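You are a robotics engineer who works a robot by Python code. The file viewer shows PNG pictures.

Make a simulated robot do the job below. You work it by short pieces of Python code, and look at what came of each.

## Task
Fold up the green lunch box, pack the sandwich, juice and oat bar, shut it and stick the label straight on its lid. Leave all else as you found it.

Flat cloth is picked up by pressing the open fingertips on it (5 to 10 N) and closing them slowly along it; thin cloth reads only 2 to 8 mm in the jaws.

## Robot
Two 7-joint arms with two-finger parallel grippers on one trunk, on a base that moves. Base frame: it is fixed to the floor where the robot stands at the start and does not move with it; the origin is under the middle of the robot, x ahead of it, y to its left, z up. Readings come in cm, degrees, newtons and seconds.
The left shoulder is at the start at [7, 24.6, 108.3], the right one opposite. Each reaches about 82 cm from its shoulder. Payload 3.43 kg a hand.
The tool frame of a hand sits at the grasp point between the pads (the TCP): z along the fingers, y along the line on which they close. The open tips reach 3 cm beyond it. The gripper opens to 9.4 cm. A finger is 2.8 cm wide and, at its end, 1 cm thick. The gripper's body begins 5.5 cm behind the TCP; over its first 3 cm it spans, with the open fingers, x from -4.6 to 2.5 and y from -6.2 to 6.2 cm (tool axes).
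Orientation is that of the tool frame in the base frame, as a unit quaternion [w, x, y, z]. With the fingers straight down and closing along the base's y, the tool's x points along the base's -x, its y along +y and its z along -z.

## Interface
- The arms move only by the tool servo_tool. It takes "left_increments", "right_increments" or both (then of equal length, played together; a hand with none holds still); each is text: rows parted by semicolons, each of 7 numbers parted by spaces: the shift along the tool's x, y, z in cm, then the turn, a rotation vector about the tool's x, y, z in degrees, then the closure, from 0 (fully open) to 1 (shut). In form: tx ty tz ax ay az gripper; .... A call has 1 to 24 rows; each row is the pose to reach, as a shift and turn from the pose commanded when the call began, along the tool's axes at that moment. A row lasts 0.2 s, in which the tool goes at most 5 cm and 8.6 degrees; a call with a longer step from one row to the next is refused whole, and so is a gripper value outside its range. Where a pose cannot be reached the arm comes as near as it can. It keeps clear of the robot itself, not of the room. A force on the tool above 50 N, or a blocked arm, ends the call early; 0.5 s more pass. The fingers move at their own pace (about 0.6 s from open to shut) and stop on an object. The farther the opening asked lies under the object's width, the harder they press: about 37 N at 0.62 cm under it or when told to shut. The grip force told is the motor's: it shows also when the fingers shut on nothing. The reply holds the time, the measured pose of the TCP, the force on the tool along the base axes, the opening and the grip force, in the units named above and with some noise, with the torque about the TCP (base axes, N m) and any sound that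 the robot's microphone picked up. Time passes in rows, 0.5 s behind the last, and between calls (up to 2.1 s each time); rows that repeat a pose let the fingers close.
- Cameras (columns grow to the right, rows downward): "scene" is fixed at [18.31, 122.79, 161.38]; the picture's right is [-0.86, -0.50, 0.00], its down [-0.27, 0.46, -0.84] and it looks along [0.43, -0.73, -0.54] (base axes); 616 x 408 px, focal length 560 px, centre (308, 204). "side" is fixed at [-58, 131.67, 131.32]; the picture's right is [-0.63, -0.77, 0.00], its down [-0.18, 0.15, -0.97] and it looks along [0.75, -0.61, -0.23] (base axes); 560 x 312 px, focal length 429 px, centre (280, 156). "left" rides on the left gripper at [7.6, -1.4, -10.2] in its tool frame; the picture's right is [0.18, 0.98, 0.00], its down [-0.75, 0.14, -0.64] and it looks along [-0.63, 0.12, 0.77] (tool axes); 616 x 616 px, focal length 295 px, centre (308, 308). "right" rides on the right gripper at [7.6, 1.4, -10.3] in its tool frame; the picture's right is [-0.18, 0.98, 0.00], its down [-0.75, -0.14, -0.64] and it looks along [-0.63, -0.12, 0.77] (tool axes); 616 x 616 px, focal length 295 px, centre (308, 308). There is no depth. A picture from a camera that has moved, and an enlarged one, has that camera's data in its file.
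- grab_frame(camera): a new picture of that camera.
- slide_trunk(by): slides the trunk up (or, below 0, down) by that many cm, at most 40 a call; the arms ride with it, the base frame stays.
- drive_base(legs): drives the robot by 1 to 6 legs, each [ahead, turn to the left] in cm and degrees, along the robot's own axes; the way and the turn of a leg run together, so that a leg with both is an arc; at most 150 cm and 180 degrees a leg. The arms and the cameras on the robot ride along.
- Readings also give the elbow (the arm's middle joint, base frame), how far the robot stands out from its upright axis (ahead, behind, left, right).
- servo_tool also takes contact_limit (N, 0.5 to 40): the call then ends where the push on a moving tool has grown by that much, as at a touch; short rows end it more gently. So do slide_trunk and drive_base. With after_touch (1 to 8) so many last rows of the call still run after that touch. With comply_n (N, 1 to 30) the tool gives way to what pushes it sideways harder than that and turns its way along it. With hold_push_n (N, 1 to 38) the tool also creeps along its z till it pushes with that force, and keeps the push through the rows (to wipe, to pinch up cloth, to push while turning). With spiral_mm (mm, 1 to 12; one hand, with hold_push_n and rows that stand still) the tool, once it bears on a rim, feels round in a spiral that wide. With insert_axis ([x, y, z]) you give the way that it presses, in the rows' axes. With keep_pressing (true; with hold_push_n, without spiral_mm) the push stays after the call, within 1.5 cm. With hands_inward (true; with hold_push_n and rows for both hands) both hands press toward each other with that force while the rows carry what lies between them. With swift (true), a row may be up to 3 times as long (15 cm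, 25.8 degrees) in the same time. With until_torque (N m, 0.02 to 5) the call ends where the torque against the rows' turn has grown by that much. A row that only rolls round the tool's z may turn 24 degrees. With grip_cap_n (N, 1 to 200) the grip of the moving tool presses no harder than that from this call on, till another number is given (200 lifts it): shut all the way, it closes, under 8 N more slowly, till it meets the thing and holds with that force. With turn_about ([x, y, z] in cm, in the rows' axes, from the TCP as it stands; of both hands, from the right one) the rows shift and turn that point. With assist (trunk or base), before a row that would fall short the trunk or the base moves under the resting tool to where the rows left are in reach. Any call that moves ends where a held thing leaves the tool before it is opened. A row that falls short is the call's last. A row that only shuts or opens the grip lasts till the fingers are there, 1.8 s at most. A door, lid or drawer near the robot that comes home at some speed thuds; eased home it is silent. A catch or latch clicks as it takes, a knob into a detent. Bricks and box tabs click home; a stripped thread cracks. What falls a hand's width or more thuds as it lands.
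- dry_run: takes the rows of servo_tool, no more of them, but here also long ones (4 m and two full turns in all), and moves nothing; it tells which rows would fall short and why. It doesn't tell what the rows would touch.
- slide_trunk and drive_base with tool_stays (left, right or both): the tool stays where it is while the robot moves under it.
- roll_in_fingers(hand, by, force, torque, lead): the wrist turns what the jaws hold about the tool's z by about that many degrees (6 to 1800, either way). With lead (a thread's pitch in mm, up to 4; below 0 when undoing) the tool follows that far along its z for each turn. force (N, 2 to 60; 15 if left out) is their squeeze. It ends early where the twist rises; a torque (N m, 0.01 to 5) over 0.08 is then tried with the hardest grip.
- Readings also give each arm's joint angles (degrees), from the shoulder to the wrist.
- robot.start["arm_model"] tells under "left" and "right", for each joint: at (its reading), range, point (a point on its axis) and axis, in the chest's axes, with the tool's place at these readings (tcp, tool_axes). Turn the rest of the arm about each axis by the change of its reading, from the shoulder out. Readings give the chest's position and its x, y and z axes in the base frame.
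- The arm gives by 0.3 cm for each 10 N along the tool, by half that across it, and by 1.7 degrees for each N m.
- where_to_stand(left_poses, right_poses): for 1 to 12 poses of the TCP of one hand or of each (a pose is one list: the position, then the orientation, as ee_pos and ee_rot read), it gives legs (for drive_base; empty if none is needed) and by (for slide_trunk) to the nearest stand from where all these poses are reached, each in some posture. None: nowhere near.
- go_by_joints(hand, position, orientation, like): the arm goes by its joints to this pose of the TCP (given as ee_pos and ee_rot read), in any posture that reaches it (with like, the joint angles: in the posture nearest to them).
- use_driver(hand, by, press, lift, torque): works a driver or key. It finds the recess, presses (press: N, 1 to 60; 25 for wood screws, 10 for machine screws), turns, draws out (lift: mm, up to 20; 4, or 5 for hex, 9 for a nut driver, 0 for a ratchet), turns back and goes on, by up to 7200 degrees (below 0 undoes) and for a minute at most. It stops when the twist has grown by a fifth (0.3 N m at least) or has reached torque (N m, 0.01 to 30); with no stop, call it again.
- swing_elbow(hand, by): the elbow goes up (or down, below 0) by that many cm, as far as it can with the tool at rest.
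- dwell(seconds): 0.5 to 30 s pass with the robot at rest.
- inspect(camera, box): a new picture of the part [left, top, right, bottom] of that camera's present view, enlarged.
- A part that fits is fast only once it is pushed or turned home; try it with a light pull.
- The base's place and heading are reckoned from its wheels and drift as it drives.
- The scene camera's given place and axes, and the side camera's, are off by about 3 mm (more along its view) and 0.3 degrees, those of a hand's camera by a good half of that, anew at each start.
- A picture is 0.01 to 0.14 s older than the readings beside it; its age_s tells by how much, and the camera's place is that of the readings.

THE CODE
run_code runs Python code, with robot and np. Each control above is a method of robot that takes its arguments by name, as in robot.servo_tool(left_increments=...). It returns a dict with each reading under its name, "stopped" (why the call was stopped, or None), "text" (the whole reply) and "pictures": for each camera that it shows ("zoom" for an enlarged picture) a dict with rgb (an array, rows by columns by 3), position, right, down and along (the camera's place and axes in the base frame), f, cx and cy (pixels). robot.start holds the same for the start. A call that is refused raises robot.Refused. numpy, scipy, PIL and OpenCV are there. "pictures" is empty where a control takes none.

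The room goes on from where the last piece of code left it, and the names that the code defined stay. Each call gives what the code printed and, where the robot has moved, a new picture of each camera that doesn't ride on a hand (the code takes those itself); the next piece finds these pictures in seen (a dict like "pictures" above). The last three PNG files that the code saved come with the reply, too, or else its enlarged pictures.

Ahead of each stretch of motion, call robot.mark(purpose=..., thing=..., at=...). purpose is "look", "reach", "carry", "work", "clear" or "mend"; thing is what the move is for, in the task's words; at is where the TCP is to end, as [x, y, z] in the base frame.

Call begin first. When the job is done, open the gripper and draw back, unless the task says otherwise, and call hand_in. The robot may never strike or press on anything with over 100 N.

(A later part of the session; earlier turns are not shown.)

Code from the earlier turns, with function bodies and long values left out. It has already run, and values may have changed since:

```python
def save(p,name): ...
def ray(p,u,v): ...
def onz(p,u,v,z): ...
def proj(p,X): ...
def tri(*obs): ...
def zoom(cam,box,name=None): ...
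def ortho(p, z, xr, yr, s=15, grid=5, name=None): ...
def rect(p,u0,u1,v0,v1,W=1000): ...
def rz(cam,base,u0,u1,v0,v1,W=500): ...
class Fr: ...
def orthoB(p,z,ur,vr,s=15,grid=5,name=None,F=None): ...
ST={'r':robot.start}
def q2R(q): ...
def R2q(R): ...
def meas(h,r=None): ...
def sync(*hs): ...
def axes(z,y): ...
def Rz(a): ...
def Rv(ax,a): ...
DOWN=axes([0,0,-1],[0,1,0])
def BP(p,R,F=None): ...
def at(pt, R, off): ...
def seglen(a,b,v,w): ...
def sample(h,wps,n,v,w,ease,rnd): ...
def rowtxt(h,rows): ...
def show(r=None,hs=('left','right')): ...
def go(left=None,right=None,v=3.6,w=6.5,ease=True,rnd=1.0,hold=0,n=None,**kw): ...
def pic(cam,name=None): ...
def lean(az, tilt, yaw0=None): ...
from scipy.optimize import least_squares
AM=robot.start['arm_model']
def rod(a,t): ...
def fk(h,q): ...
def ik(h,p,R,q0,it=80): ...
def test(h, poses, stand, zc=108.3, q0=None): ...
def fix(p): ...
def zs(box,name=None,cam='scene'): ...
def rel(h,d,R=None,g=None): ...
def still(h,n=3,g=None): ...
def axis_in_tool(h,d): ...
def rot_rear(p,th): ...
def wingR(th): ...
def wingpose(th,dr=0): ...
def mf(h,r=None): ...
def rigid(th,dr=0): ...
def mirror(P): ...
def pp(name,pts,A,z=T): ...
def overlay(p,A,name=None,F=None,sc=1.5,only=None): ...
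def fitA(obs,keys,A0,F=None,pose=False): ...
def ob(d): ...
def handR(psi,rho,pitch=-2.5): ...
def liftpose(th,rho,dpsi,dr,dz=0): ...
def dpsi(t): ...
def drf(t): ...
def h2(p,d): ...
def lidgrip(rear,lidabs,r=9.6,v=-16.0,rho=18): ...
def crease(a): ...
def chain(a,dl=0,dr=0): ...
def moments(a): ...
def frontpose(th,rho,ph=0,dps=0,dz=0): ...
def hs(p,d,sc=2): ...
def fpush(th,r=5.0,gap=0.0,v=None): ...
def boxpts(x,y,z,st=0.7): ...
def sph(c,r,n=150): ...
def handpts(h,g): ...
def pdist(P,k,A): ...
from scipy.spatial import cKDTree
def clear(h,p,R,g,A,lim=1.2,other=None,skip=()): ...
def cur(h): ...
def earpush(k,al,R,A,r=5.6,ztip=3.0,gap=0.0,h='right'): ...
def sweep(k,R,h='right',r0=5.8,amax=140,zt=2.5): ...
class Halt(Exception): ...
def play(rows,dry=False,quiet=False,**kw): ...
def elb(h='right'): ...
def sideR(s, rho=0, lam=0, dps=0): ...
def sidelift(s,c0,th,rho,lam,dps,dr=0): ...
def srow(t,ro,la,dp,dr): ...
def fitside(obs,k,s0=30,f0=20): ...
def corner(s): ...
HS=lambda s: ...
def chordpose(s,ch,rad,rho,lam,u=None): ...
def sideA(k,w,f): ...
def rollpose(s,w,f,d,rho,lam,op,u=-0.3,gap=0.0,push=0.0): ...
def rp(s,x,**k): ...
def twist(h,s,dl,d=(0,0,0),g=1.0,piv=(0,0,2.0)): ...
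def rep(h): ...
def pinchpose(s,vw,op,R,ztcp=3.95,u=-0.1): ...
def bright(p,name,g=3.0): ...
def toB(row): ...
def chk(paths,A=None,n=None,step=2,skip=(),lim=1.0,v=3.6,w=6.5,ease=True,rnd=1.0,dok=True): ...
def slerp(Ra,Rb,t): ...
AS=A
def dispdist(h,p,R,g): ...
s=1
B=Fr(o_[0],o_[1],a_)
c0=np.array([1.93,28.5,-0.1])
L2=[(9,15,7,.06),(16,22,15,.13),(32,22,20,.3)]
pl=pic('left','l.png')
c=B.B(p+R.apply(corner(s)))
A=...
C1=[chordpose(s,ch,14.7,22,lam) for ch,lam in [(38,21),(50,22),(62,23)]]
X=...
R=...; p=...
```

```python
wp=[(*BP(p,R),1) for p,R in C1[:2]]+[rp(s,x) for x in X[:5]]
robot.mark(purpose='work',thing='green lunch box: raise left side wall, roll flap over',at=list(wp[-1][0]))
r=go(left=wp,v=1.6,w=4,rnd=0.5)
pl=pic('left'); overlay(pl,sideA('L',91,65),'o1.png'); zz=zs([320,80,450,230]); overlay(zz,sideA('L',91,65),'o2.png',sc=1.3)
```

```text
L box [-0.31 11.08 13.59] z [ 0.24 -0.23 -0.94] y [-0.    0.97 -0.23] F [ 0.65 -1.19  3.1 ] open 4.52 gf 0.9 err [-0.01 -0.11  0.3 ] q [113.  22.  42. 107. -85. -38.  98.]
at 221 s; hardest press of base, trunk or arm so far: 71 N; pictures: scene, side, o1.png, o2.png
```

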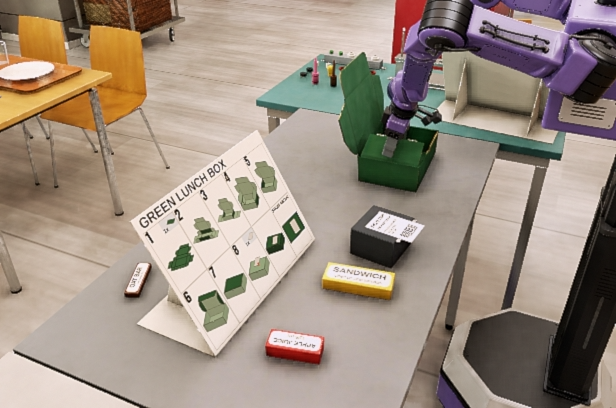

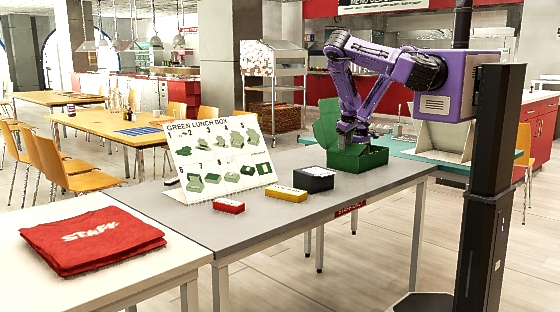

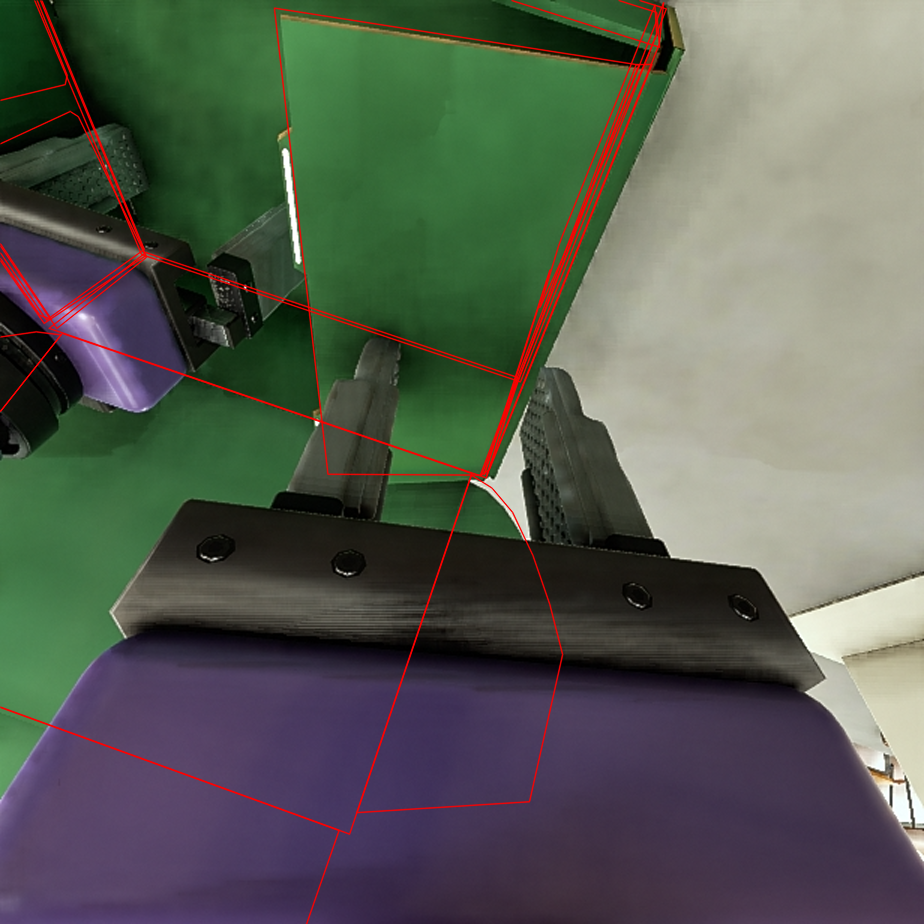

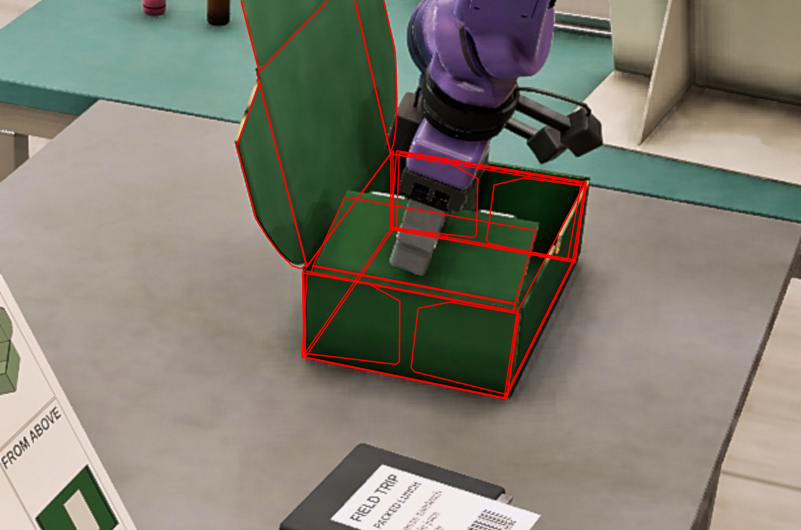

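```python
Rp1=sideR(s,5,-2,0)
deep=(*BP(*pinchpose(s,13.25,3.75,Rp1,ztcp=4.05,u=-0.3)),1-3.75/9.4)
wp=[rp(s,x) for x in X[5:10]]+[deep]
print(B.B(deep[0]))
robot.mark(purpose='work',thing='green lunch box: roll left inner flap down',at=list(deep[0]))
r=go(left=wp,v=0.9,w=3,rnd=0.4,ease=False); rep('left')
pl=pic('left','l.png'); overlay(pl,sideA('L',90,160),'o1.png')
```

```text
[-0.3  11.66  4.05]
L box [ 0.02 11.19  7.67] z [ 0.16  0.02 -0.99] y [0.   1.   0.02] F [ 1.85  4.9  -7.1 ] open 3.76 gf 4.9 err [0. 0. 0.] q [106.  10.  40.  94. -73. -49.  95.]
STOPPED stopped in row 12 (left hand): the force on the tool passed its limit at 55 N (the readings are from after the stop); the commanded pose is now the measured one
Traceback (most recent call last):
  File "code122", line 6, in <module>
    r=go(left=wp,v=0.9,w=3,rnd=0.4,ease=False); rep('left')
  File "code12", line 68, in go
    return play(rows,**kw)
  File "code58", line 7, in play
    if not dry and r['stopped'] and not ('contact_limit' in kw and 'as much as was asked' in str(r['stopped'])): raise Halt(r['stopped'])
                                                                                                                 ^^^^^^^^^^^^^^^^^^^^^^^^
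Halt: stopped in row 12 (left hand): the force on the tool passed its limit at 55 N (the readings are from after the stop); the commanded pose is now the measured one
at 224 s; hardest force stop 55 N; hardest press of base, trunk or arm so far: 71 N; pictures: scene, side
```

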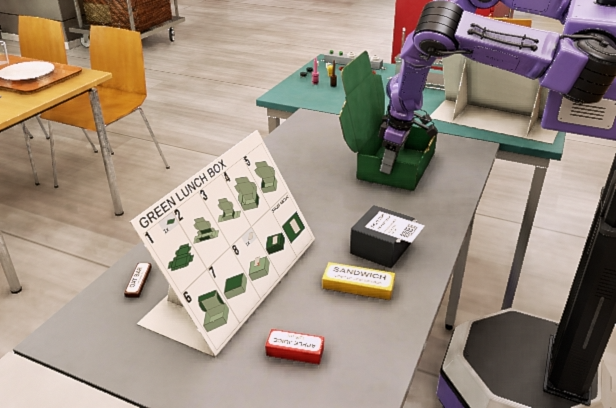

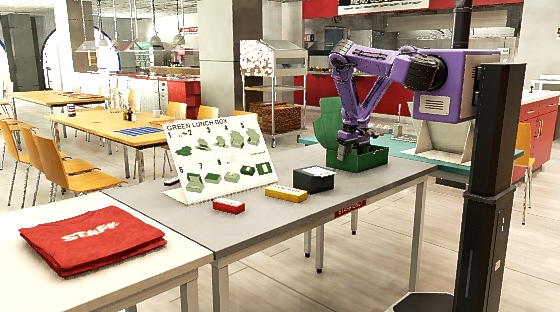

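```python
pl=pic('left','l.png'); overlay(pl,sideA('L',90,145),'o1.png'); zz=zs([330,110,450,210],'z1.png'); print(ST['r']['text']); show()
```

```text
time: 224.1
left_ee_pos: [68.5, -7.99, 87.67]
left_ee_rot: [0.079, -0.064, 0.995, 0.013]
left_force: [1.2, 5.1, -7.1]
left_moment: [-0.17, -0.13, -0.07]
left_opening: 3.76
left_finger_force: 4.9
left_joint angles: [105.6, 9.7, 40.0, 94.5, -73.0, -49.2, 95.3]
left_elbow: [52.97, 11.5, 130.3]
right_ee_pos: [73.24, -24.39, 83.46]
right_ee_rot: [0.001, -0.068, 0.998, 0.004]
right_force: [-1.2, -4.8, 18.0]
right_moment: [0.8, 0.42, 0.21]
right_opening: 9.27
right_finger_force: 0.1
right_joint angles: [107.0, -14.4, 8.3, 77.0, 1.8, -34.0, 28.1]
right_elbow: [56.11, -33.06, 129.75]
left joints allow a turn about the tool's z of: [270.0, -110.0]
trunk travel left (down, up): [-82.8, 1.2]
robot x, y, heading: [20.24, -19.34, 5.1]
stands out: [58.0, 27.2, 34.7, 31.2]
chest position: [20.09, -19.17, 124.62]
chest axes: [[0.9962, 0.0874, 0.0009], [-0.0874, 0.9962, -0.0003], [-0.001, 0.0002, 1.0]]
hardest press of base, trunk or arm so far: 71 N
stops so far: 3, the hardest at 55 N
stopped in row 12 (left hand): the force on the tool passed its limit at 55 N (the readings are from after the stop); the commanded pose is now the measured one
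L box [ 0.02 11.19  7.67] z [ 0.16  0.02 -0.99] y [0.   1.   0.02] F [ 1.85  4.9  -7.1 ] open 3.76 gf 4.9 err [0. 0. 0.] q [106.  10.  40.  94. -73. -49.  95.]
R box [ 2.58 -5.69  3.46] z [ 0.    0.01 -1.  ] y [-0.01  1.    0.01] F [-1.81 -4.6  18.  ] open 9.27 gf 0.1 err [ 0.55 -0.13  0.2 ] q [107. -14.   8.  77.   2. -34.  28.]
STOPPED stopped in row 12 (left hand): the force on the tool passed its limit at 55 N (the readings are from after the stop); the commanded pose is now the measured one
at 225 s; hardest press of base, trunk or arm so far: 71 N; pictures: l.png, o1.png, z1.png
```

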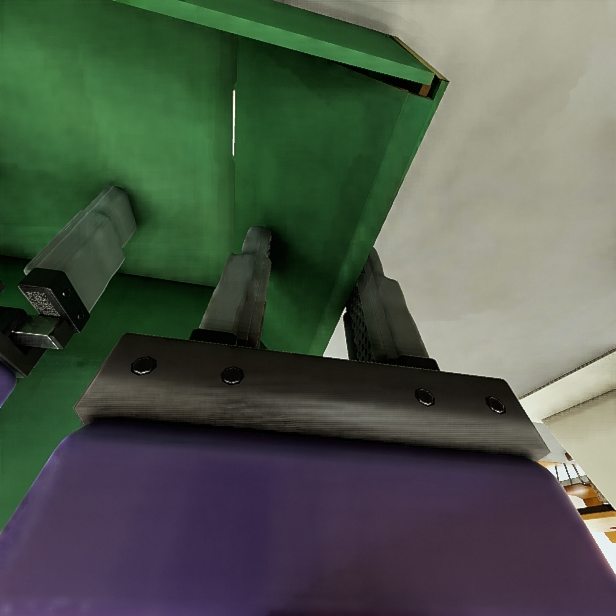

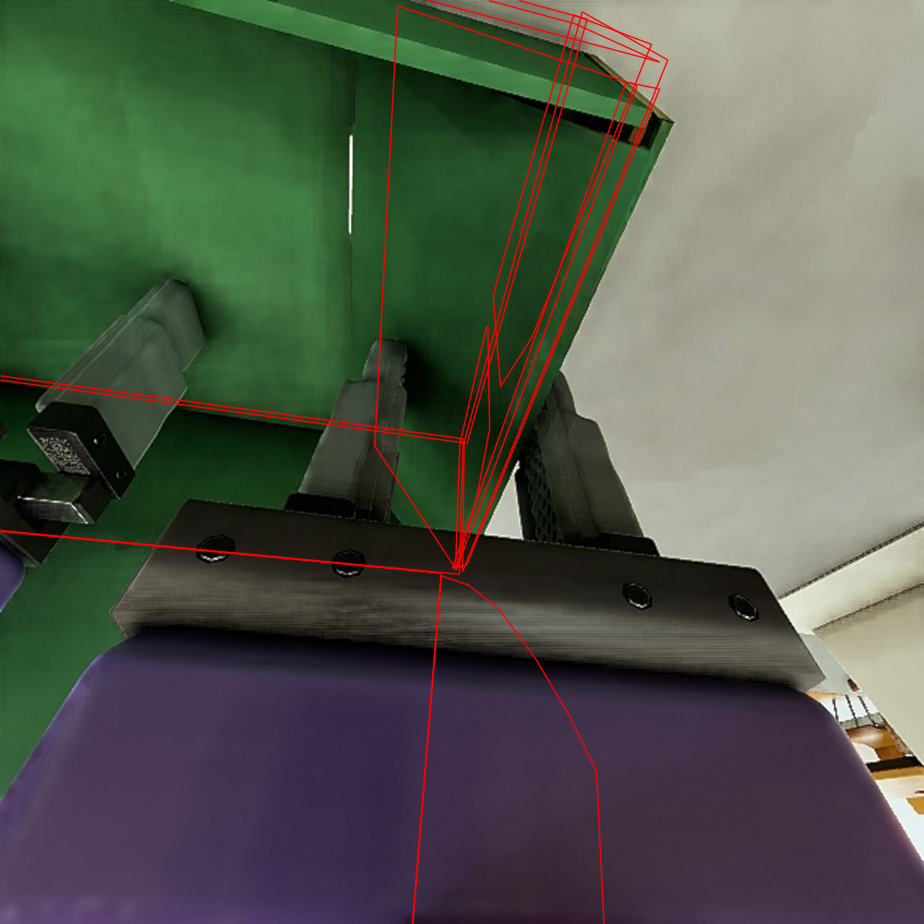

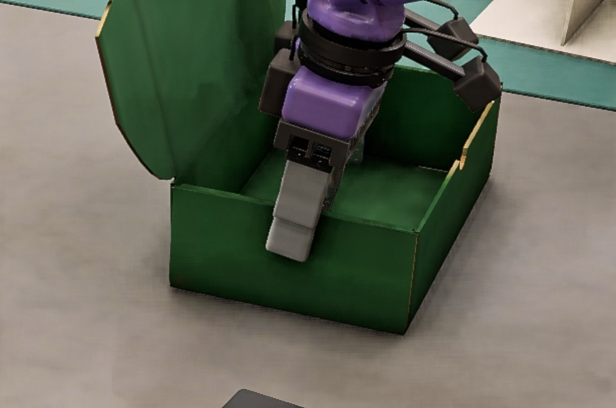

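```python
p,R,g=cur('left')
robot.mark(purpose='mend',thing='green lunch box: free outer finger from left wall top',at=list(B.W(p+[0,0.5,-0.9])))
r=go(left=[(*BP(p+[-0.2,0.5,-0.3],R),1-4.8/9.4),(*BP(p+[-0.2,0.5,-0.9],R),1-4.8/9.4)],n=4,ease=False,contact_limit=15); rep('left'); show(hs=('right',))
pl=pic('left','l.png'); overlay(pl,sideA('L',90,145),'o1.png')
```

```text
L box [-0.03 11.24  7.28] z [ 0.16  0.01 -0.99] y [0.   1.   0.01] F [-0.2  -0.78  1.4 ] open 4.77 gf 0.8 err [ 0.16 -0.44  0.51] q [105.  10.  40.  95. -74. -49.  96.]
open 4.77 gf 0.8 M [-0.09, 0.03, 0.01] F [-0.2  -0.78  1.4 ] lean 0.8 []
R box [ 2.62 -5.47  3.29] z [ 0.01 -0.   -1.  ] y [-0.  1. -0.] F [ 2.49 -1.03  6.5 ] open 9.3 gf 0.0 err [0.59 0.08 0.03] q [107. -15.   8.  77.   2. -34.  29.]
at 226 s; hardest press of base, trunk or arm so far: 71 N; pictures: scene, side, l.png, o1.png
```

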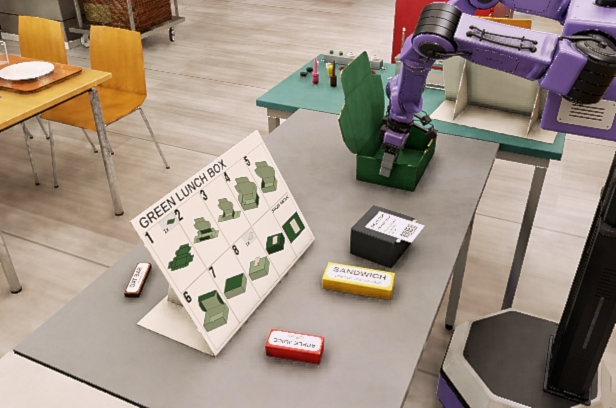

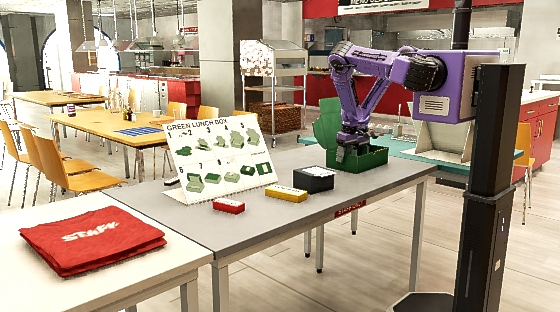

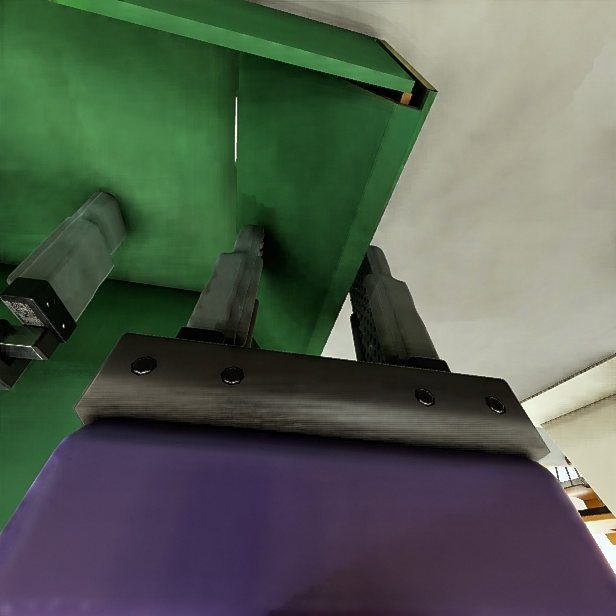

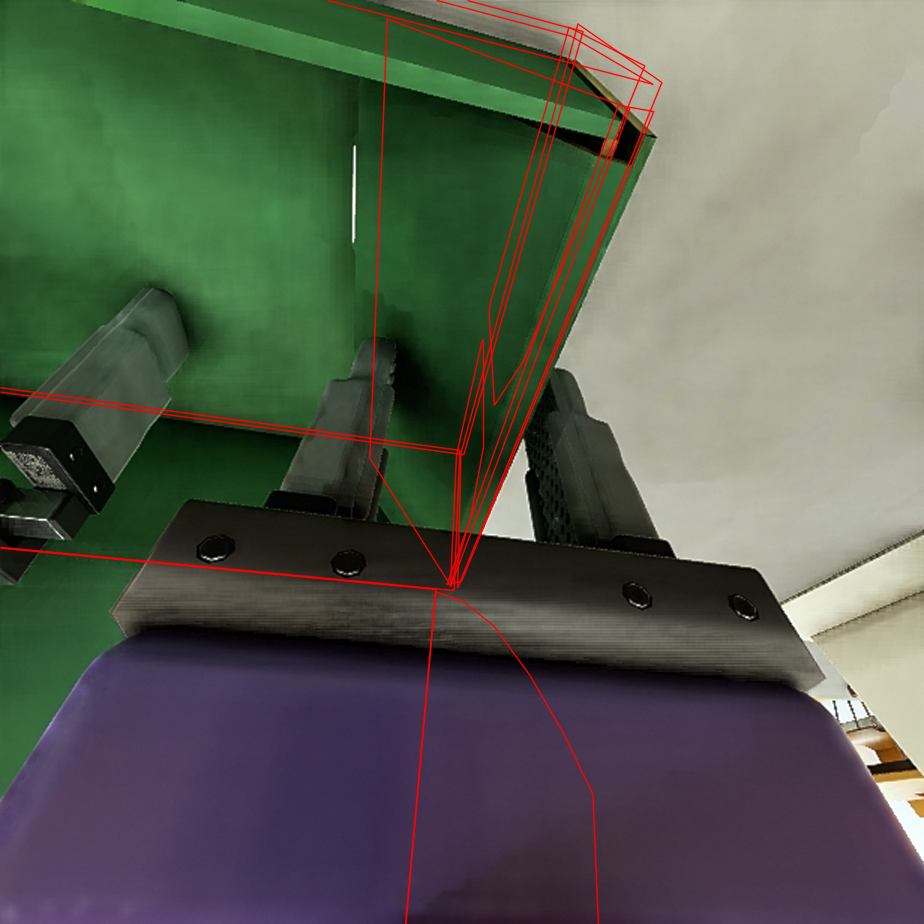

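```python
sync()
obs=[('sL',(-8.5,20.7,0.0),(437,92)),('front',(-16.15,12.55,0.3),(414,93)),('front',(-8.4,12.55,0.0),(380,40)),('iL',(-5.65,29.0,0.0),(236,97)),('iL',(-3.1,29.0,0.0),(235,161)),('iL',(-8.15,21.25,0.0),(397,103))]
def fitpose(p,obs,k,w0,f0,F=None,extra=()):
    F=F or B
    def mk(x): 
        A={**sideA(k,x[0],x[1]),'front':x[2]}; return A,Fr(F.x+x[3],F.y+x[4],F.a+x[5])
    def f(x):
        A,G=mk(x); res=[proj(p,G.W(pp(n,[pt],A))[0])-np.array(uv) for n,pt,uv in obs]
        for uv,ax,val,z in extra: res.append([(G.B(onz(p,*uv,80+z))[ax]-val)*15])
        return np.r_[np.concatenate(res),(x[0]-w0)*1.0,(x[2]-89)*1.0,x[5]*0.5]
    s_=least_squares(f,[w0,f0,89,0,0,0]); A,G=mk(s_.x); print(np.round(s_.x[:3],1),B.B([G.x,G.y,80]),round(s_.x[5],2),np.round(s_.fun,1)); return A,G
A,G=fitpose(pl,obs,'L',90,137,extra=[((5,264),0,8.25,0.3),((196,291),0,8.25,0.3)])
overlay(pl,A,'o1.png',F=G)
```

```text
[ 90.2 142.8  89.3] [ 0.39 -0.21  0.  ] -1.02 [-0.2  0.4  3.1  1.2 -4.  -5.9  0.1  3.8  0.2  2.3 -1.   0.3  2.4  1.2  0.2  0.3 -0.5]
at 226 s; hardest press of base, trunk or arm so far: 71 N; pictures: o1.png
```

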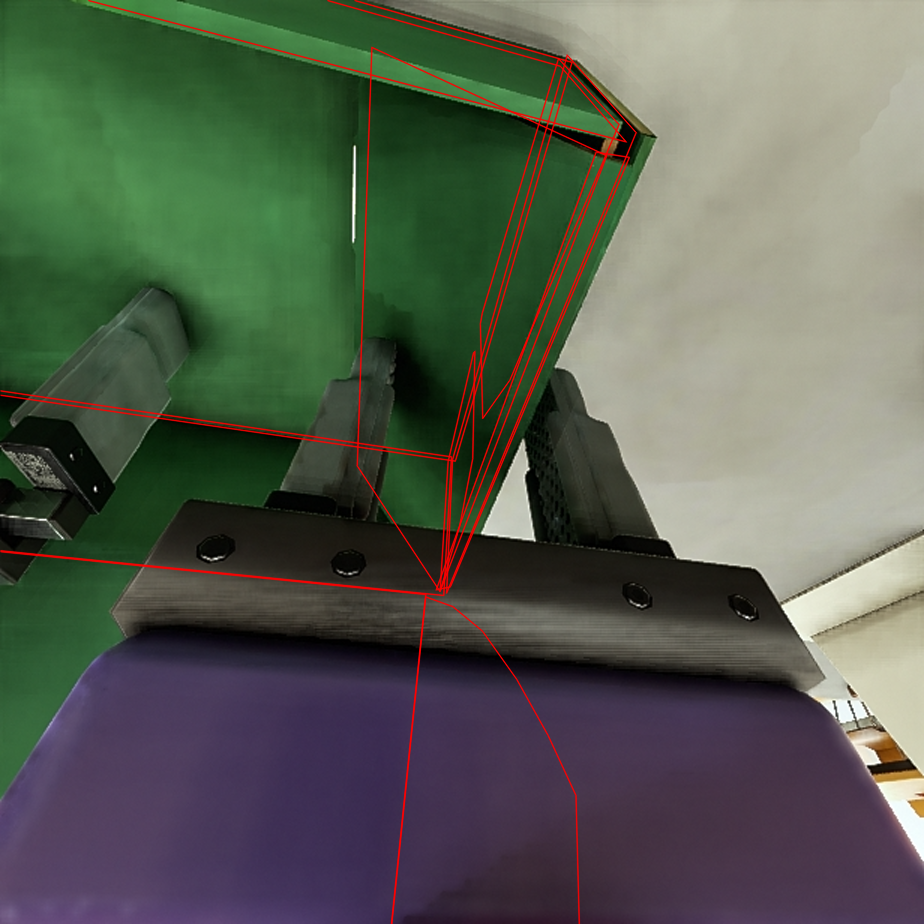

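```python
B=G; print(cur('left')[0])
deep=(*BP(*pinchpose(s,13.45,4.1,Rp1,ztcp=4.0,u=-0.3)),1-4.1/9.4)
robot.mark(purpose='work',thing='green lunch box: roll left inner flap down',at=list(deep[0]))
r=play({'right':still('right',3)},hold_push_n=22,keep_pressing=True,quiet=True)
r=go(left=[deep],n=6,ease=False,contact_limit=22); rep('left')
pl=pic('left','l.png')
```

```text
[-0.63 11.44  7.28]
L box [-0.45 11.75  4.19] z [ 0.09  0.03 -1.  ] y [0.   1.   0.03] F [ 0.97 -3.03  3.2 ] open 4.13 gf 1.7 err [-0.15  0.07  0.19] q [ 99.   9.  40.  87. -69. -50.  88.]
open 4.13 gf 1.7 M [-0.18, -0.01, 0.01] F [ 0.97 -3.03  3.2 ] lean 2.0 []
at 229 s; hardest press of base, trunk or arm so far: 71 N; pictures: scene, side, l.png
```

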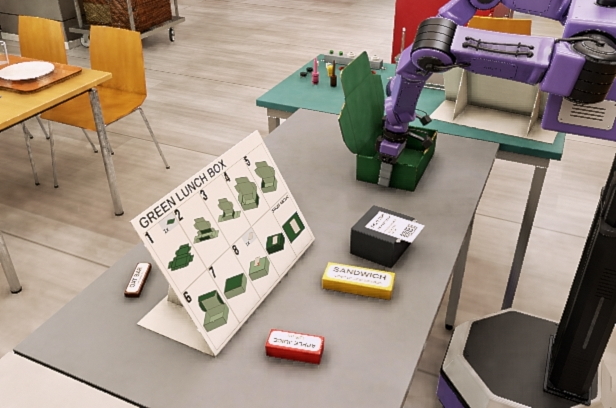

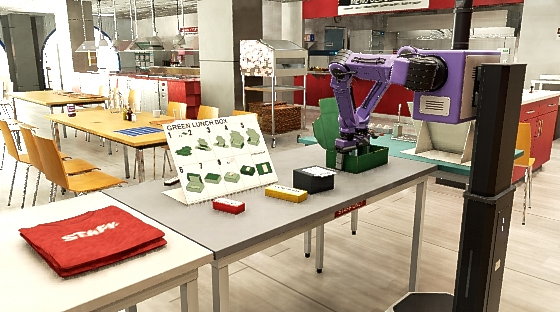

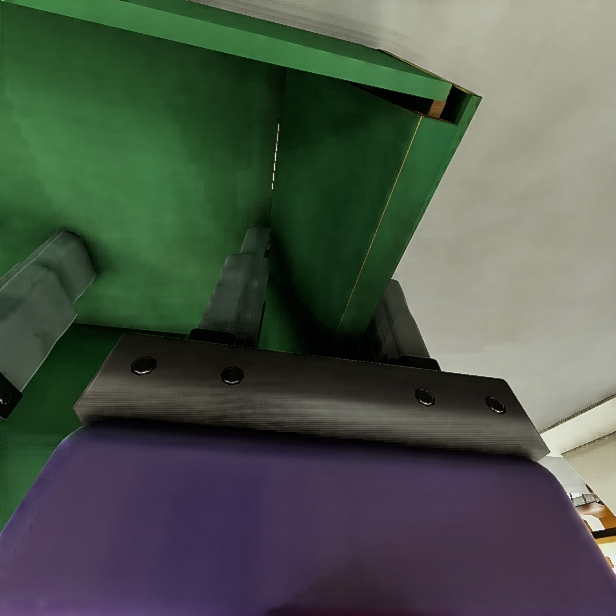

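```python
wp=[]
for op,lam,zt,under in [(3.4,-2.5,4.0,0.15),(2.7,-3.5,4.05,0.5),(2.0,-4.2,4.1,0.7),(1.45,-4.5,4.05,1.45)]:
    R=sideR(s,4.5,lam,0); wp.append((*BP(*pinchpose(s,13.02,op,R,ztcp=zt,u=-0.3)),1-(op-under)/9.4))
robot.mark(purpose='work',thing='green lunch box: left inner flap tabs into slots',at=list(wp[-1][0]))
r=go(left=wp,n=7,hold=2,ease=False,rnd=0.1); rep('left')
pl=pic('left','l.png'); z1=zoom('left',[250,100,380,230]); bright(z1,'z1.png',3)
```

```text
L box [-0.55 12.54  4.33] z [ 0.09  0.04 -1.  ] y [0.   1.   0.04] F [ 1.47 -5.7   3.3 ] open 1.44 gf 35.4 err [-0.25 -0.2   0.28] q [ 97.  10.  41.  87. -71. -51.  88.]
  >> left_mean force: [0.82, -5.68, 3.51]
  >> right_mean force: [-0.16, 0.08, 22.78]
open 1.44 gf 35.4 M [-1.55, -0.05, -0.07] F [ 0.18 -5.74  3.51] lean 2.2 []
at 231 s; hardest press of base, trunk or arm so far: 71 N; pictures: scene, side, l.png, z1.png
```

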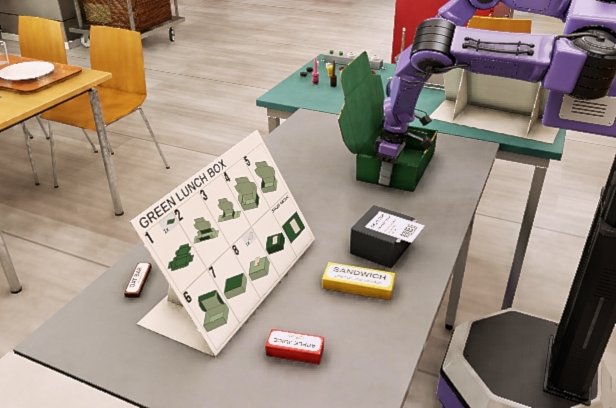

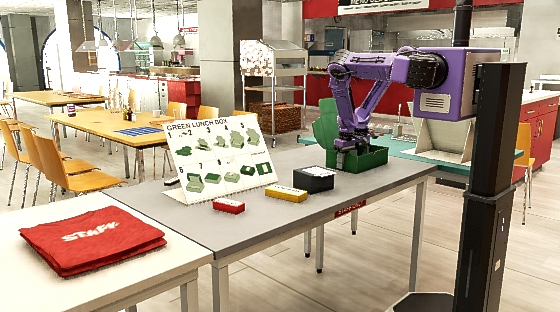

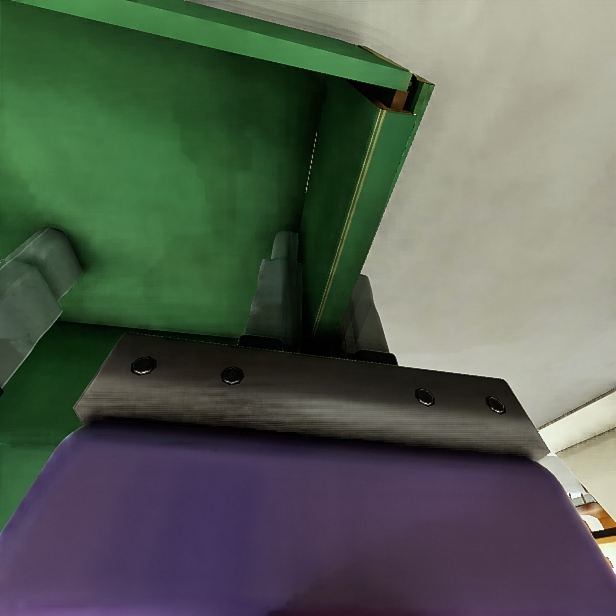

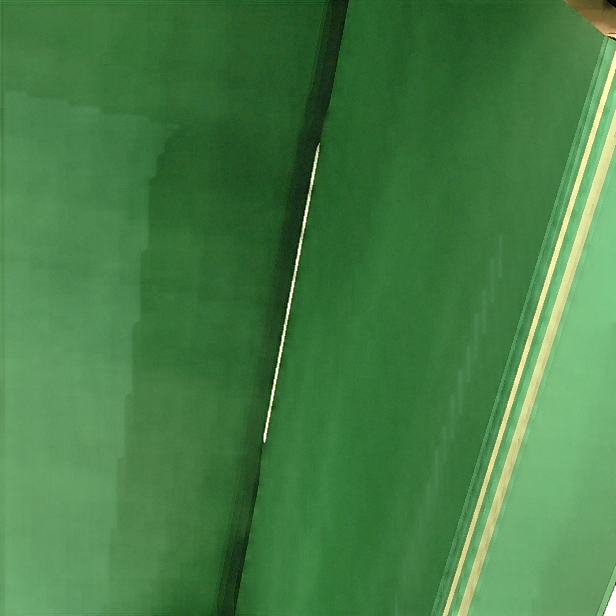

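```python
for n,uv in [('bead near',(319,144)),('bead far',(264,442))]: print(n,B.B(onz(z1,*uv,80.45)))
for n,uv in [('fw corner',(409,91)),('wall corner',(434,85)),('flap top',(382,109))]: print(n,B.B(onz(pl,*uv,87.95)))
za=zoom('left',[290,105,340,155]); zb=zoom('left',[280,170,330,220]); bright(za,'z1.png',3.4); bright(zb,'z2.png',3.4); z3=zoom('left',[330,40,450,160],'z3.png')
```

```text
bead near [-5.73 11.99  0.45]
bead far [-3.13 11.99  0.45]
fw corner [-8.37 12.62  7.95]
wall corner [-8.52 12.98  7.95]
flap top [-8.06 12.28  7.95]
at 231 s; hardest press of base, trunk or arm so far: 71 N; pictures: z1.png, z2.png, z3.png
```

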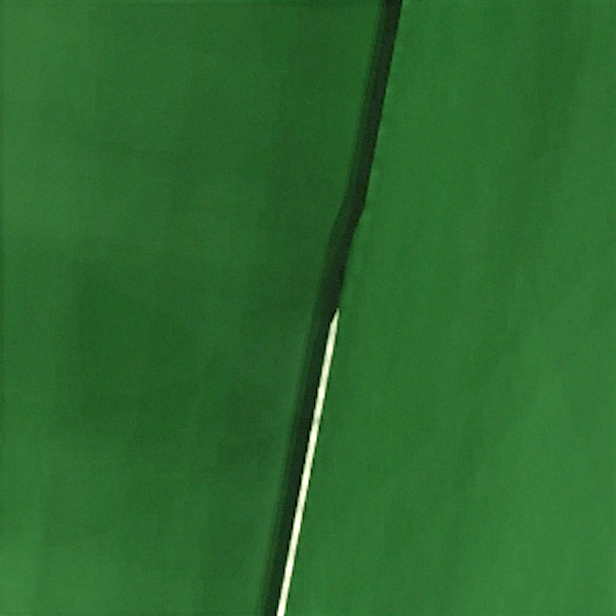

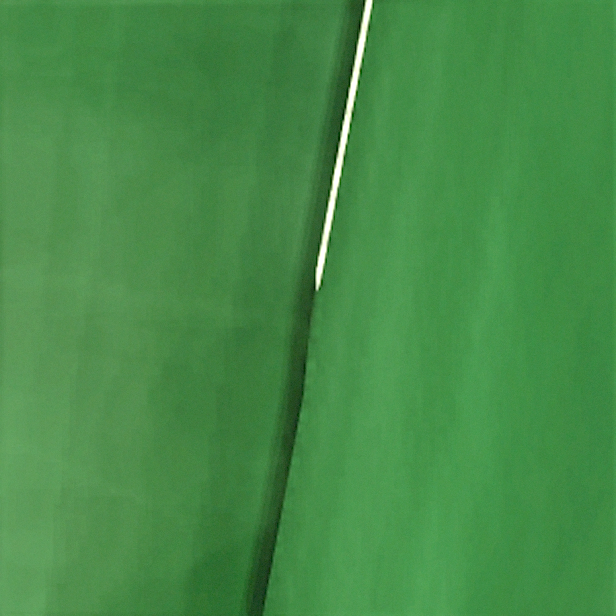

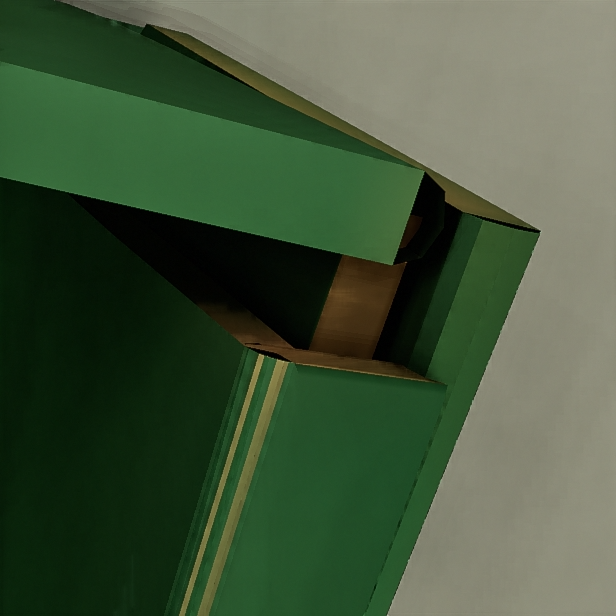

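```python
R=sideR(s,4.5,-6.3,0); wp=[(*BP(*pinchpose(s,13.0,1.55,R,ztcp=4.05,u=-0.3)),1)]
r=go(left=wp,n=3,hold=2,ease=False); rep('left')
z1=zoom('left',[250,100,380,230]); bright(z1,'z1.png',3)
```

```text
L box [-0.46 12.69  4.3 ] z [ 0.09  0.06 -0.99] y [-0.    1.    0.07] F [ 1.89 -4.64  5.5 ] open 1.51 gf 37.7 err [-0.16 -0.1   0.25] q [ 97.   9.  41.  86. -70. -53.  88.]
  >> left_mean force: [1.43, -5.12, 3.28]
  >> right_mean force: [0.31, -0.35, 22.39]
open 1.51 gf 37.7 M [-1.53, 0.65, -0.31] F [ 0.85 -5.25  3.28] lean 3.7 []
at 232 s; hardest press of base, trunk or arm so far: 71 N; pictures: scene, side, z1.png
```

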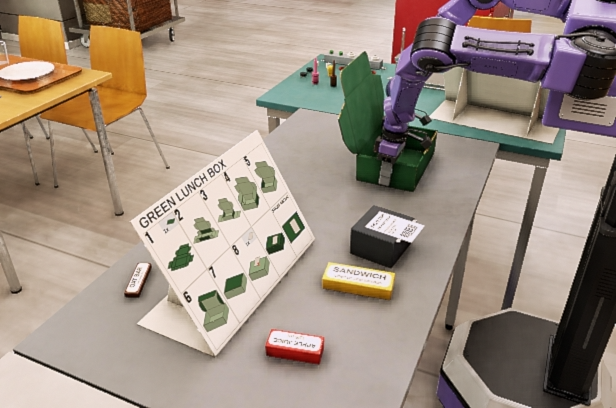

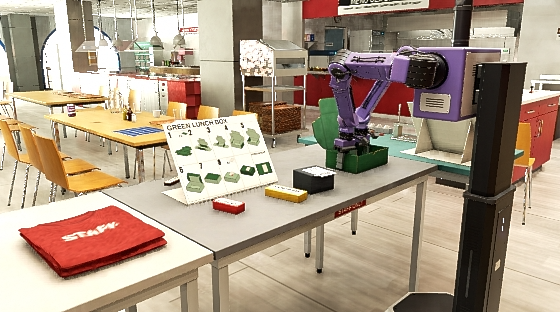

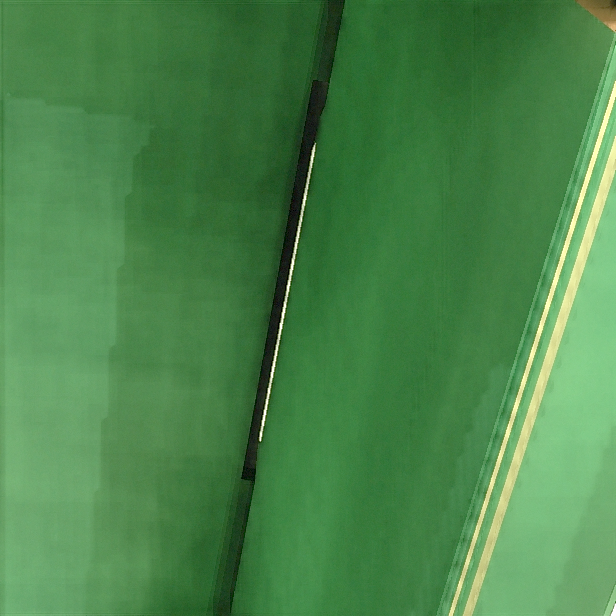

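```python
R=sideR(s,4.5,-5.2,0); p1,_=pinchpose(s,13.0,1.55,R,ztcp=3.0,u=-0.3)
r=go(left=[(*BP(p1,R),1)],n=6,hold=2,ease=False,grip_cap_n=15); rep('left')
z1=zoom('left',[250,100,380,230]); bright(z1,'z1.png',3)
```

```text
L box [-0.5  12.73  3.95] z [ 0.09  0.07 -0.99] y [0.   1.   0.07] F [-1.83 -2.81 21.3 ] open 1.63 gf 15.7 err [-0.2  -0.09  0.95] q [ 97.   9.  40.  85. -69. -53.  88.]
  >> left_mean force: [-2.01, -2.87, 22.02]
  >> right_mean force: [2.67, 0.98, 20.93]
  >> heard: click, click
open 1.63 gf 15.7 M [-0.69, -0.04, 0.01] F [-2.32 -2.63 22.02] lean 4.2 ['heard: click, click']
at 234 s; hardest press of base, trunk or arm so far: 71 N; pictures: scene, side, z1.png
```

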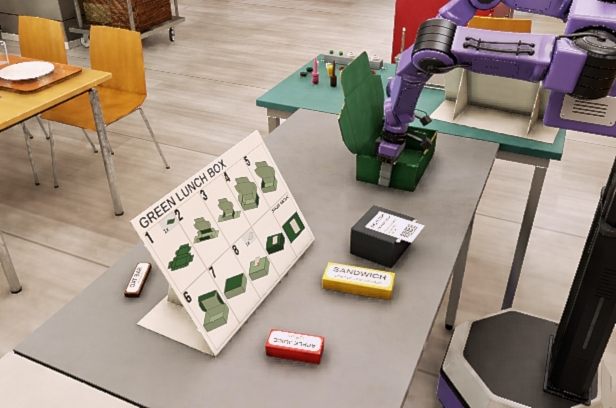

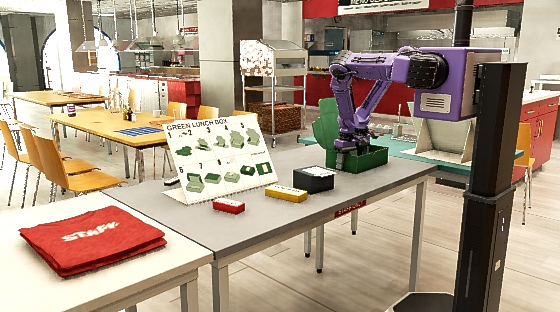

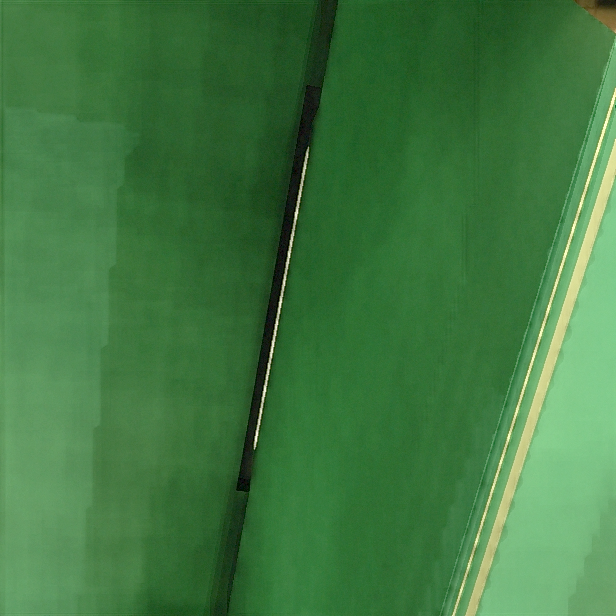

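```python
AS={**sideA('L',90,180),'efL':90,'erL':90,'rear':88,'front':89}
za=zs([250,245,410,375],'z1.png'); zb=zs([100,200,260,365],'z2.png'); zc=zs([150,110,320,225],'z3.png',cam='side')
```

```text
at 234 s; hardest press of base, trunk or arm so far: 71 N; pictures: z1.png, z2.png, z3.png
```

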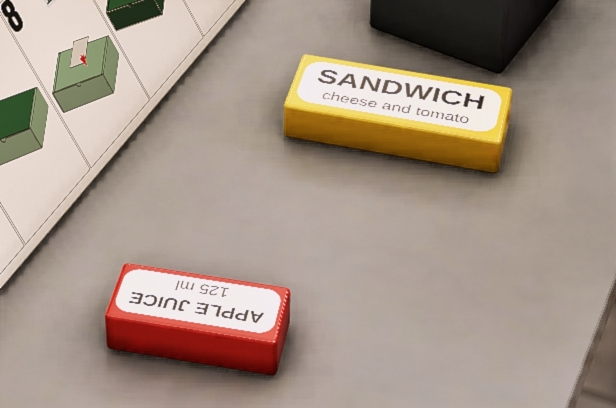

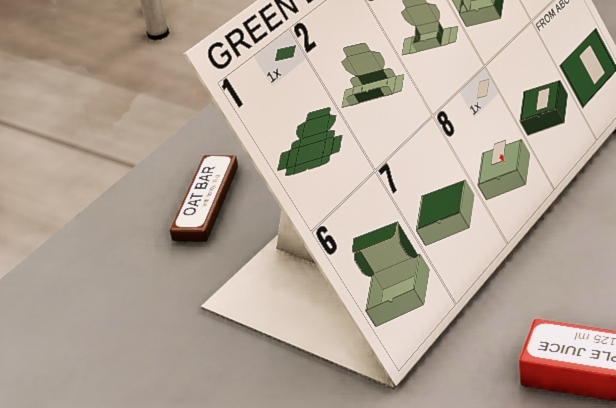

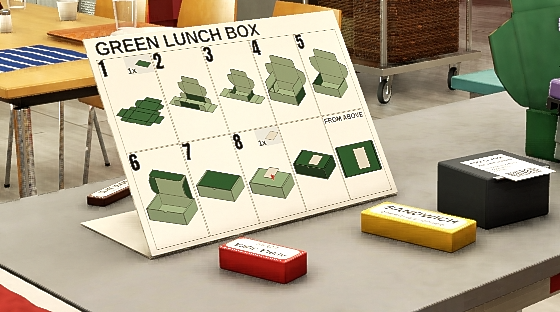

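```python
def vert(p,top,bot):
    b=onz(p,*bot,80); o,d=ray(p,*top); t=((b-o)[:2]@d[:2])/(d[:2]@d[:2]); return b,(o+t*d)[2]-80
print('sandwich',vert(za,(284,103),(284,135)),vert(za,(504,141),(497,172)))
print('juice',vert(za,(106,314),(107,346)),vert(za,(279,343),(275,376)))
print('oat',vert(zb,(170,229),(172,240)),vert(zb,(206,230),(207,241)))
def rect(p,pts,z):
    P=np.array([onz(p,*q,80+z) for q in pts]); c=P.mean(0); a=(P[1]-P[0]+P[2]-P[3])/2; b=(P[3]-P[0]+P[2]-P[1])/2
    print(P[:,:2].round(1).tolist(),'c',c.round(2),'len %.1f wid %.1f ang %.1f / %.1f'%(np.linalg.norm(a),np.linalg.norm(b),np.degrees(np.arctan2(a[1],a[0])),np.degrees(np.arctan2(b[1],b[0]))))
rect(za,[(504,141),(284,103),(304,54),(513,88)],3.3)
rect(za,[(279,343),(106,314),(124,263),(291,289)],3.2)
rect(zb,[(206,230),(238,156),(204,154),(170,229)],1.5)
print('tri sandwich',tri((za,284,103),(zc,361,210)),tri((za,504,141),(zc,453,235)),tri((za,513,88),(zc,477,221)))
print('tri juice',tri((za,106,314),(zc,219,245)),tri((za,279,343),(zc,285,265)),tri((za,291,289),(zc,307,252)))
print('oat',tri((zb,170,229),(zc,87,195)))
print('board top-left',tri((zb,186,51),(zc,82,38)),'bottom-left',onz(zb,396,388,80),'foot',onz(zb,201,307,80.3))
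ps=pic('scene'); ps=fix(ps); print('board top-right',tri((ps,257,130),(zc,333,11)),'bottom-right',onz(ps,315,239,80))
zm=zs([420,150,616,408],'z1.png'); zn=zs([360,40,560,312],'z2.png',cam='side')
```

```text
sandwich (array([62.83, 40.24, 80.  ]), np.float64(2.886184078468361)) (array([48.49, 36.25, 80.  ]), np.float64(2.807646188805748))
juice (array([62.73, 62.47, 80.  ]), np.float64(2.7272233209877754)) (array([52.81, 59.37, 80.  ]), np.float64(2.8084042516028376))
oat (array([97.96, 64.13, 80.  ]), np.float64(1.24204414664392)) (array([95.24, 62.7 , 80.  ]), np.float64(1.2213599656053162))
[[48.1, 36.7], [62.6, 40.7], [64.0, 35.3], [49.7, 31.3]] c [56.1  35.99 83.3 ] len 15.0 wid 5.6 ang 15.4 / -74.4
[[52.5, 59.6], [62.4, 62.8], [63.8, 58.8], [53.9, 55.5]] c [58.15 59.17 83.2 ] len 10.4 wid 4.3 ang 18.1 / -70.7
[[94.9, 62.8], [99.7, 53.9], [102.6, 55.2], [97.7, 64.3]] c [98.74 59.05 81.5 ] len 10.2 wid 3.2 ang -61.5 / 26.5
tri sandwich (array([62.69, 40.42, 83.19]), [0.113158702479161, 0.113158702479177]) (array([48.32, 36.22, 82.68]), [0.13131843514244207, 0.13131843514243843]) (array([49.85, 30.78, 82.92]), [0.05276483196145114, 0.05276483196145429])
tri juice (array([62.4 , 62.73, 83.23]), [0.08086504351539328, 0.08086504351542417]) (array([52.7 , 59.26, 82.67]), [0.07352975520516138, 0.07352975520514018]) (array([54.02, 55.26, 82.97]), [0.03995603040470308, 0.03995603040470349])
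oat (array([97.45, 64.33, 81.74]), [0.11676156381522645, 0.11676156381522111])
board top-left (array([ 85.24,  68.82, 106.95]), [0.04869353816230009, 0.048693538162304935]) bottom-left [70.73 67.61 80.  ] foot [89.64 69.   80.3 ]
board top-right (array([ 88.11,  26.33, 106.41]), [0.13539091976924142, 0.13539091976926484]) bottom-right [73.22 25.23 80.  ]
at 234 s; hardest press of base, trunk or arm so far: 71 N; pictures: z1.png, z2.png
```

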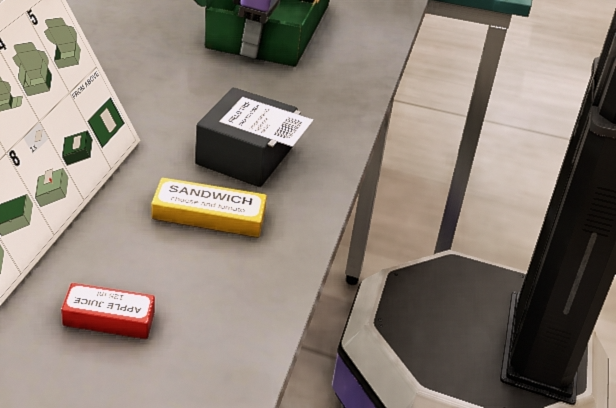

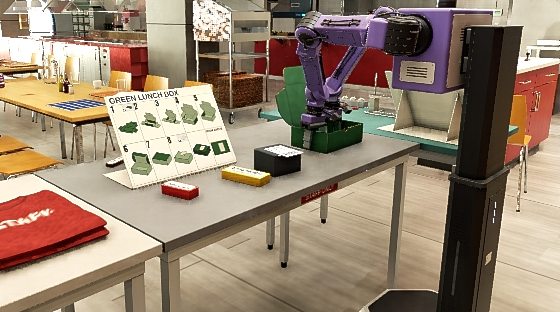

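```python
for h in ('left','right'): print(h,AM[h]['lim'].round(0).tolist())
P_,Rq,pts,ax=fk('left',np.array(ST['r']['left_joint angles'])); print(pts.round(1),P_.round(1)); print([round(float(np.linalg.norm(pts[i+1]-pts[i])),1) for i in range(6)],np.linalg.norm(P_-pts[6]))
BRD=np.array([[70.7,67.6,80],[73.2,25.2,80],[88.1,26.3,106.7],[85.3,68.8,106.9]])
gs=np.array([(1-a)*((1-b)*BRD[0]+b*BRD[1])+a*((1-b)*BRD[3]+b*BRD[2]) for a in np.linspace(0,1,16) for b in np.linspace(0,1,30)]); TB=cKDTree(gs)
def armik(h,pw,Rw,st,zc,q0,it=60):
    C_=Rz(st[2]); o=np.array([st[0],st[1],zc]); q,e,a,pts=ik(h,C_.inv().apply(np.array(pw,float)-o),C_.inv()*Rw,q0,it=it)
    W=C_.apply(pts)+o; lim=AM[h]['lim']; mg=np.minimum(q-lim[:,0],lim[:,1]-q)
    seg=np.concatenate([np.linspace(W[1],W[3],10),np.linspace(W[3],W[5],10)])
    return q,e,a,W,mg.min(),TB.query(seg)[0].min()
def yawR(az): return Rz(az)*DOWN   # az: direction opposite to the camera side
OAT=np.array([98.8,59.0,83.3]); q0=np.array([100,40,40,70,-70,-50,90.])
for st in [(27,28,-45),(30,30,-45),(30,35,-50),(33,30,-40),(33,35,-45),(35,35,-40),(36,30,-35)]:
    for zc in (125,):
        q,e,a,W,mg,cl=armik('left',OAT,yawR(-62),st,zc,q0)
        print(st,zc,'e %.1f %.1f mg %.0f board %.1f'%(e,a,mg,cl),'q',q.round(),'sh',W[1].round(),'el',W[3].round(),'wr',W[5].round())
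```

```text
left [[-66.0, 170.0], [-23.0, 147.0], [-147.0, 147.0], [2.0, 144.0], [-164.0, 164.0], [-164.0, 164.0], [-172.0, 172.0]]
right [[-66.0, 170.0], [-23.0, 147.0], [-147.0, 147.0], [2.0, 144.0], [-164.0, 164.0], [-164.0, 164.0], [-172.0, 172.0]]
[[  7.   17.7   0. ]
 [  7.   24.6   0. ]
 [ 15.5  26.    1. ]
 [ 36.   27.2   1.2]
 [ 41.7  21.1  -6.1]
 [ 48.    6.8 -22.7]
 [ 48.4   7.2 -28.1]] [ 49.5   8.2 -41.6]
[6.9, 8.7, 20.5, 11.1, 22.7, 5.5] 13.500003703703202
(27, 28, -45) 125 e 0.0 0.0 mg 56 board 4.7 q [100.  86.  29.  58. -41. -57. -43.] sh [ 49.  40. 125.] el [ 72.  58. 123.] wr [ 99.  59. 102.]
(30, 30, -45) 125 e 0.0 0.0 mg 50 board 4.5 q [106.  97.  35.  71. -61. -61. -30.] sh [ 52.  42. 125.] el [ 72.  64. 122.] wr [ 99.  59. 102.]
(30, 35, -50) 125 e 0.0 0.0 mg 43 board 4.1 q [106. 104.  39.  77. -68. -64. -21.] sh [ 53.  45. 125.] el [ 72.  67. 121.] wr [ 99.  59. 102.]
(33, 30, -40) 125 e 0.0 0.0 mg 53 board 4.8 q [103.  94.  38.  78. -66. -60. -23.] sh [ 54.  44. 125.] el [ 73.  66. 123.] wr [ 99.  59. 102.]
(33, 35, -45) 125 e 0.0 0.0 mg 46 board 4.7 q [105. 101.  39.  84. -72. -63. -15.] sh [ 55.  47. 125.] el [ 74.  70. 122.] wr [ 99.  59. 102.]
(35, 35, -40) 125 e 0.0 0.0 mg 53 board 5.2 q [104.  94.  38.  88. -73. -61. -12.] sh [ 56.  49. 125.] el [ 75.  71. 123.] wr [ 99.  59. 102.]
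(36, 30, -35) 125 e 0.0 0.0 mg 57 board 5.2 q [102.  90.  39.  85. -70. -60. -18.] sh [ 56.  46. 125.] el [ 74.  69. 123.] wr [ 99.  59. 102.]
at 234 s; hardest press of base, trunk or arm so far: 71 N; pictures: none, as the robot has not moved
```

```python
pS=fix(pic('side')); save(pS,'z3.png')
zm=zs([500,150,616,408],'z1.png'); zn=zs([170,170,330,312],'z2.png',cam='side')
print(zm['rgb'].shape, zn['rgb'].shape)
```

```text
(408, 616, 3) (312, 560, 3)
at 234 s; hardest press of base, trunk or arm so far: 71 N; pictures: z3.png, z1.png, z2.png
```

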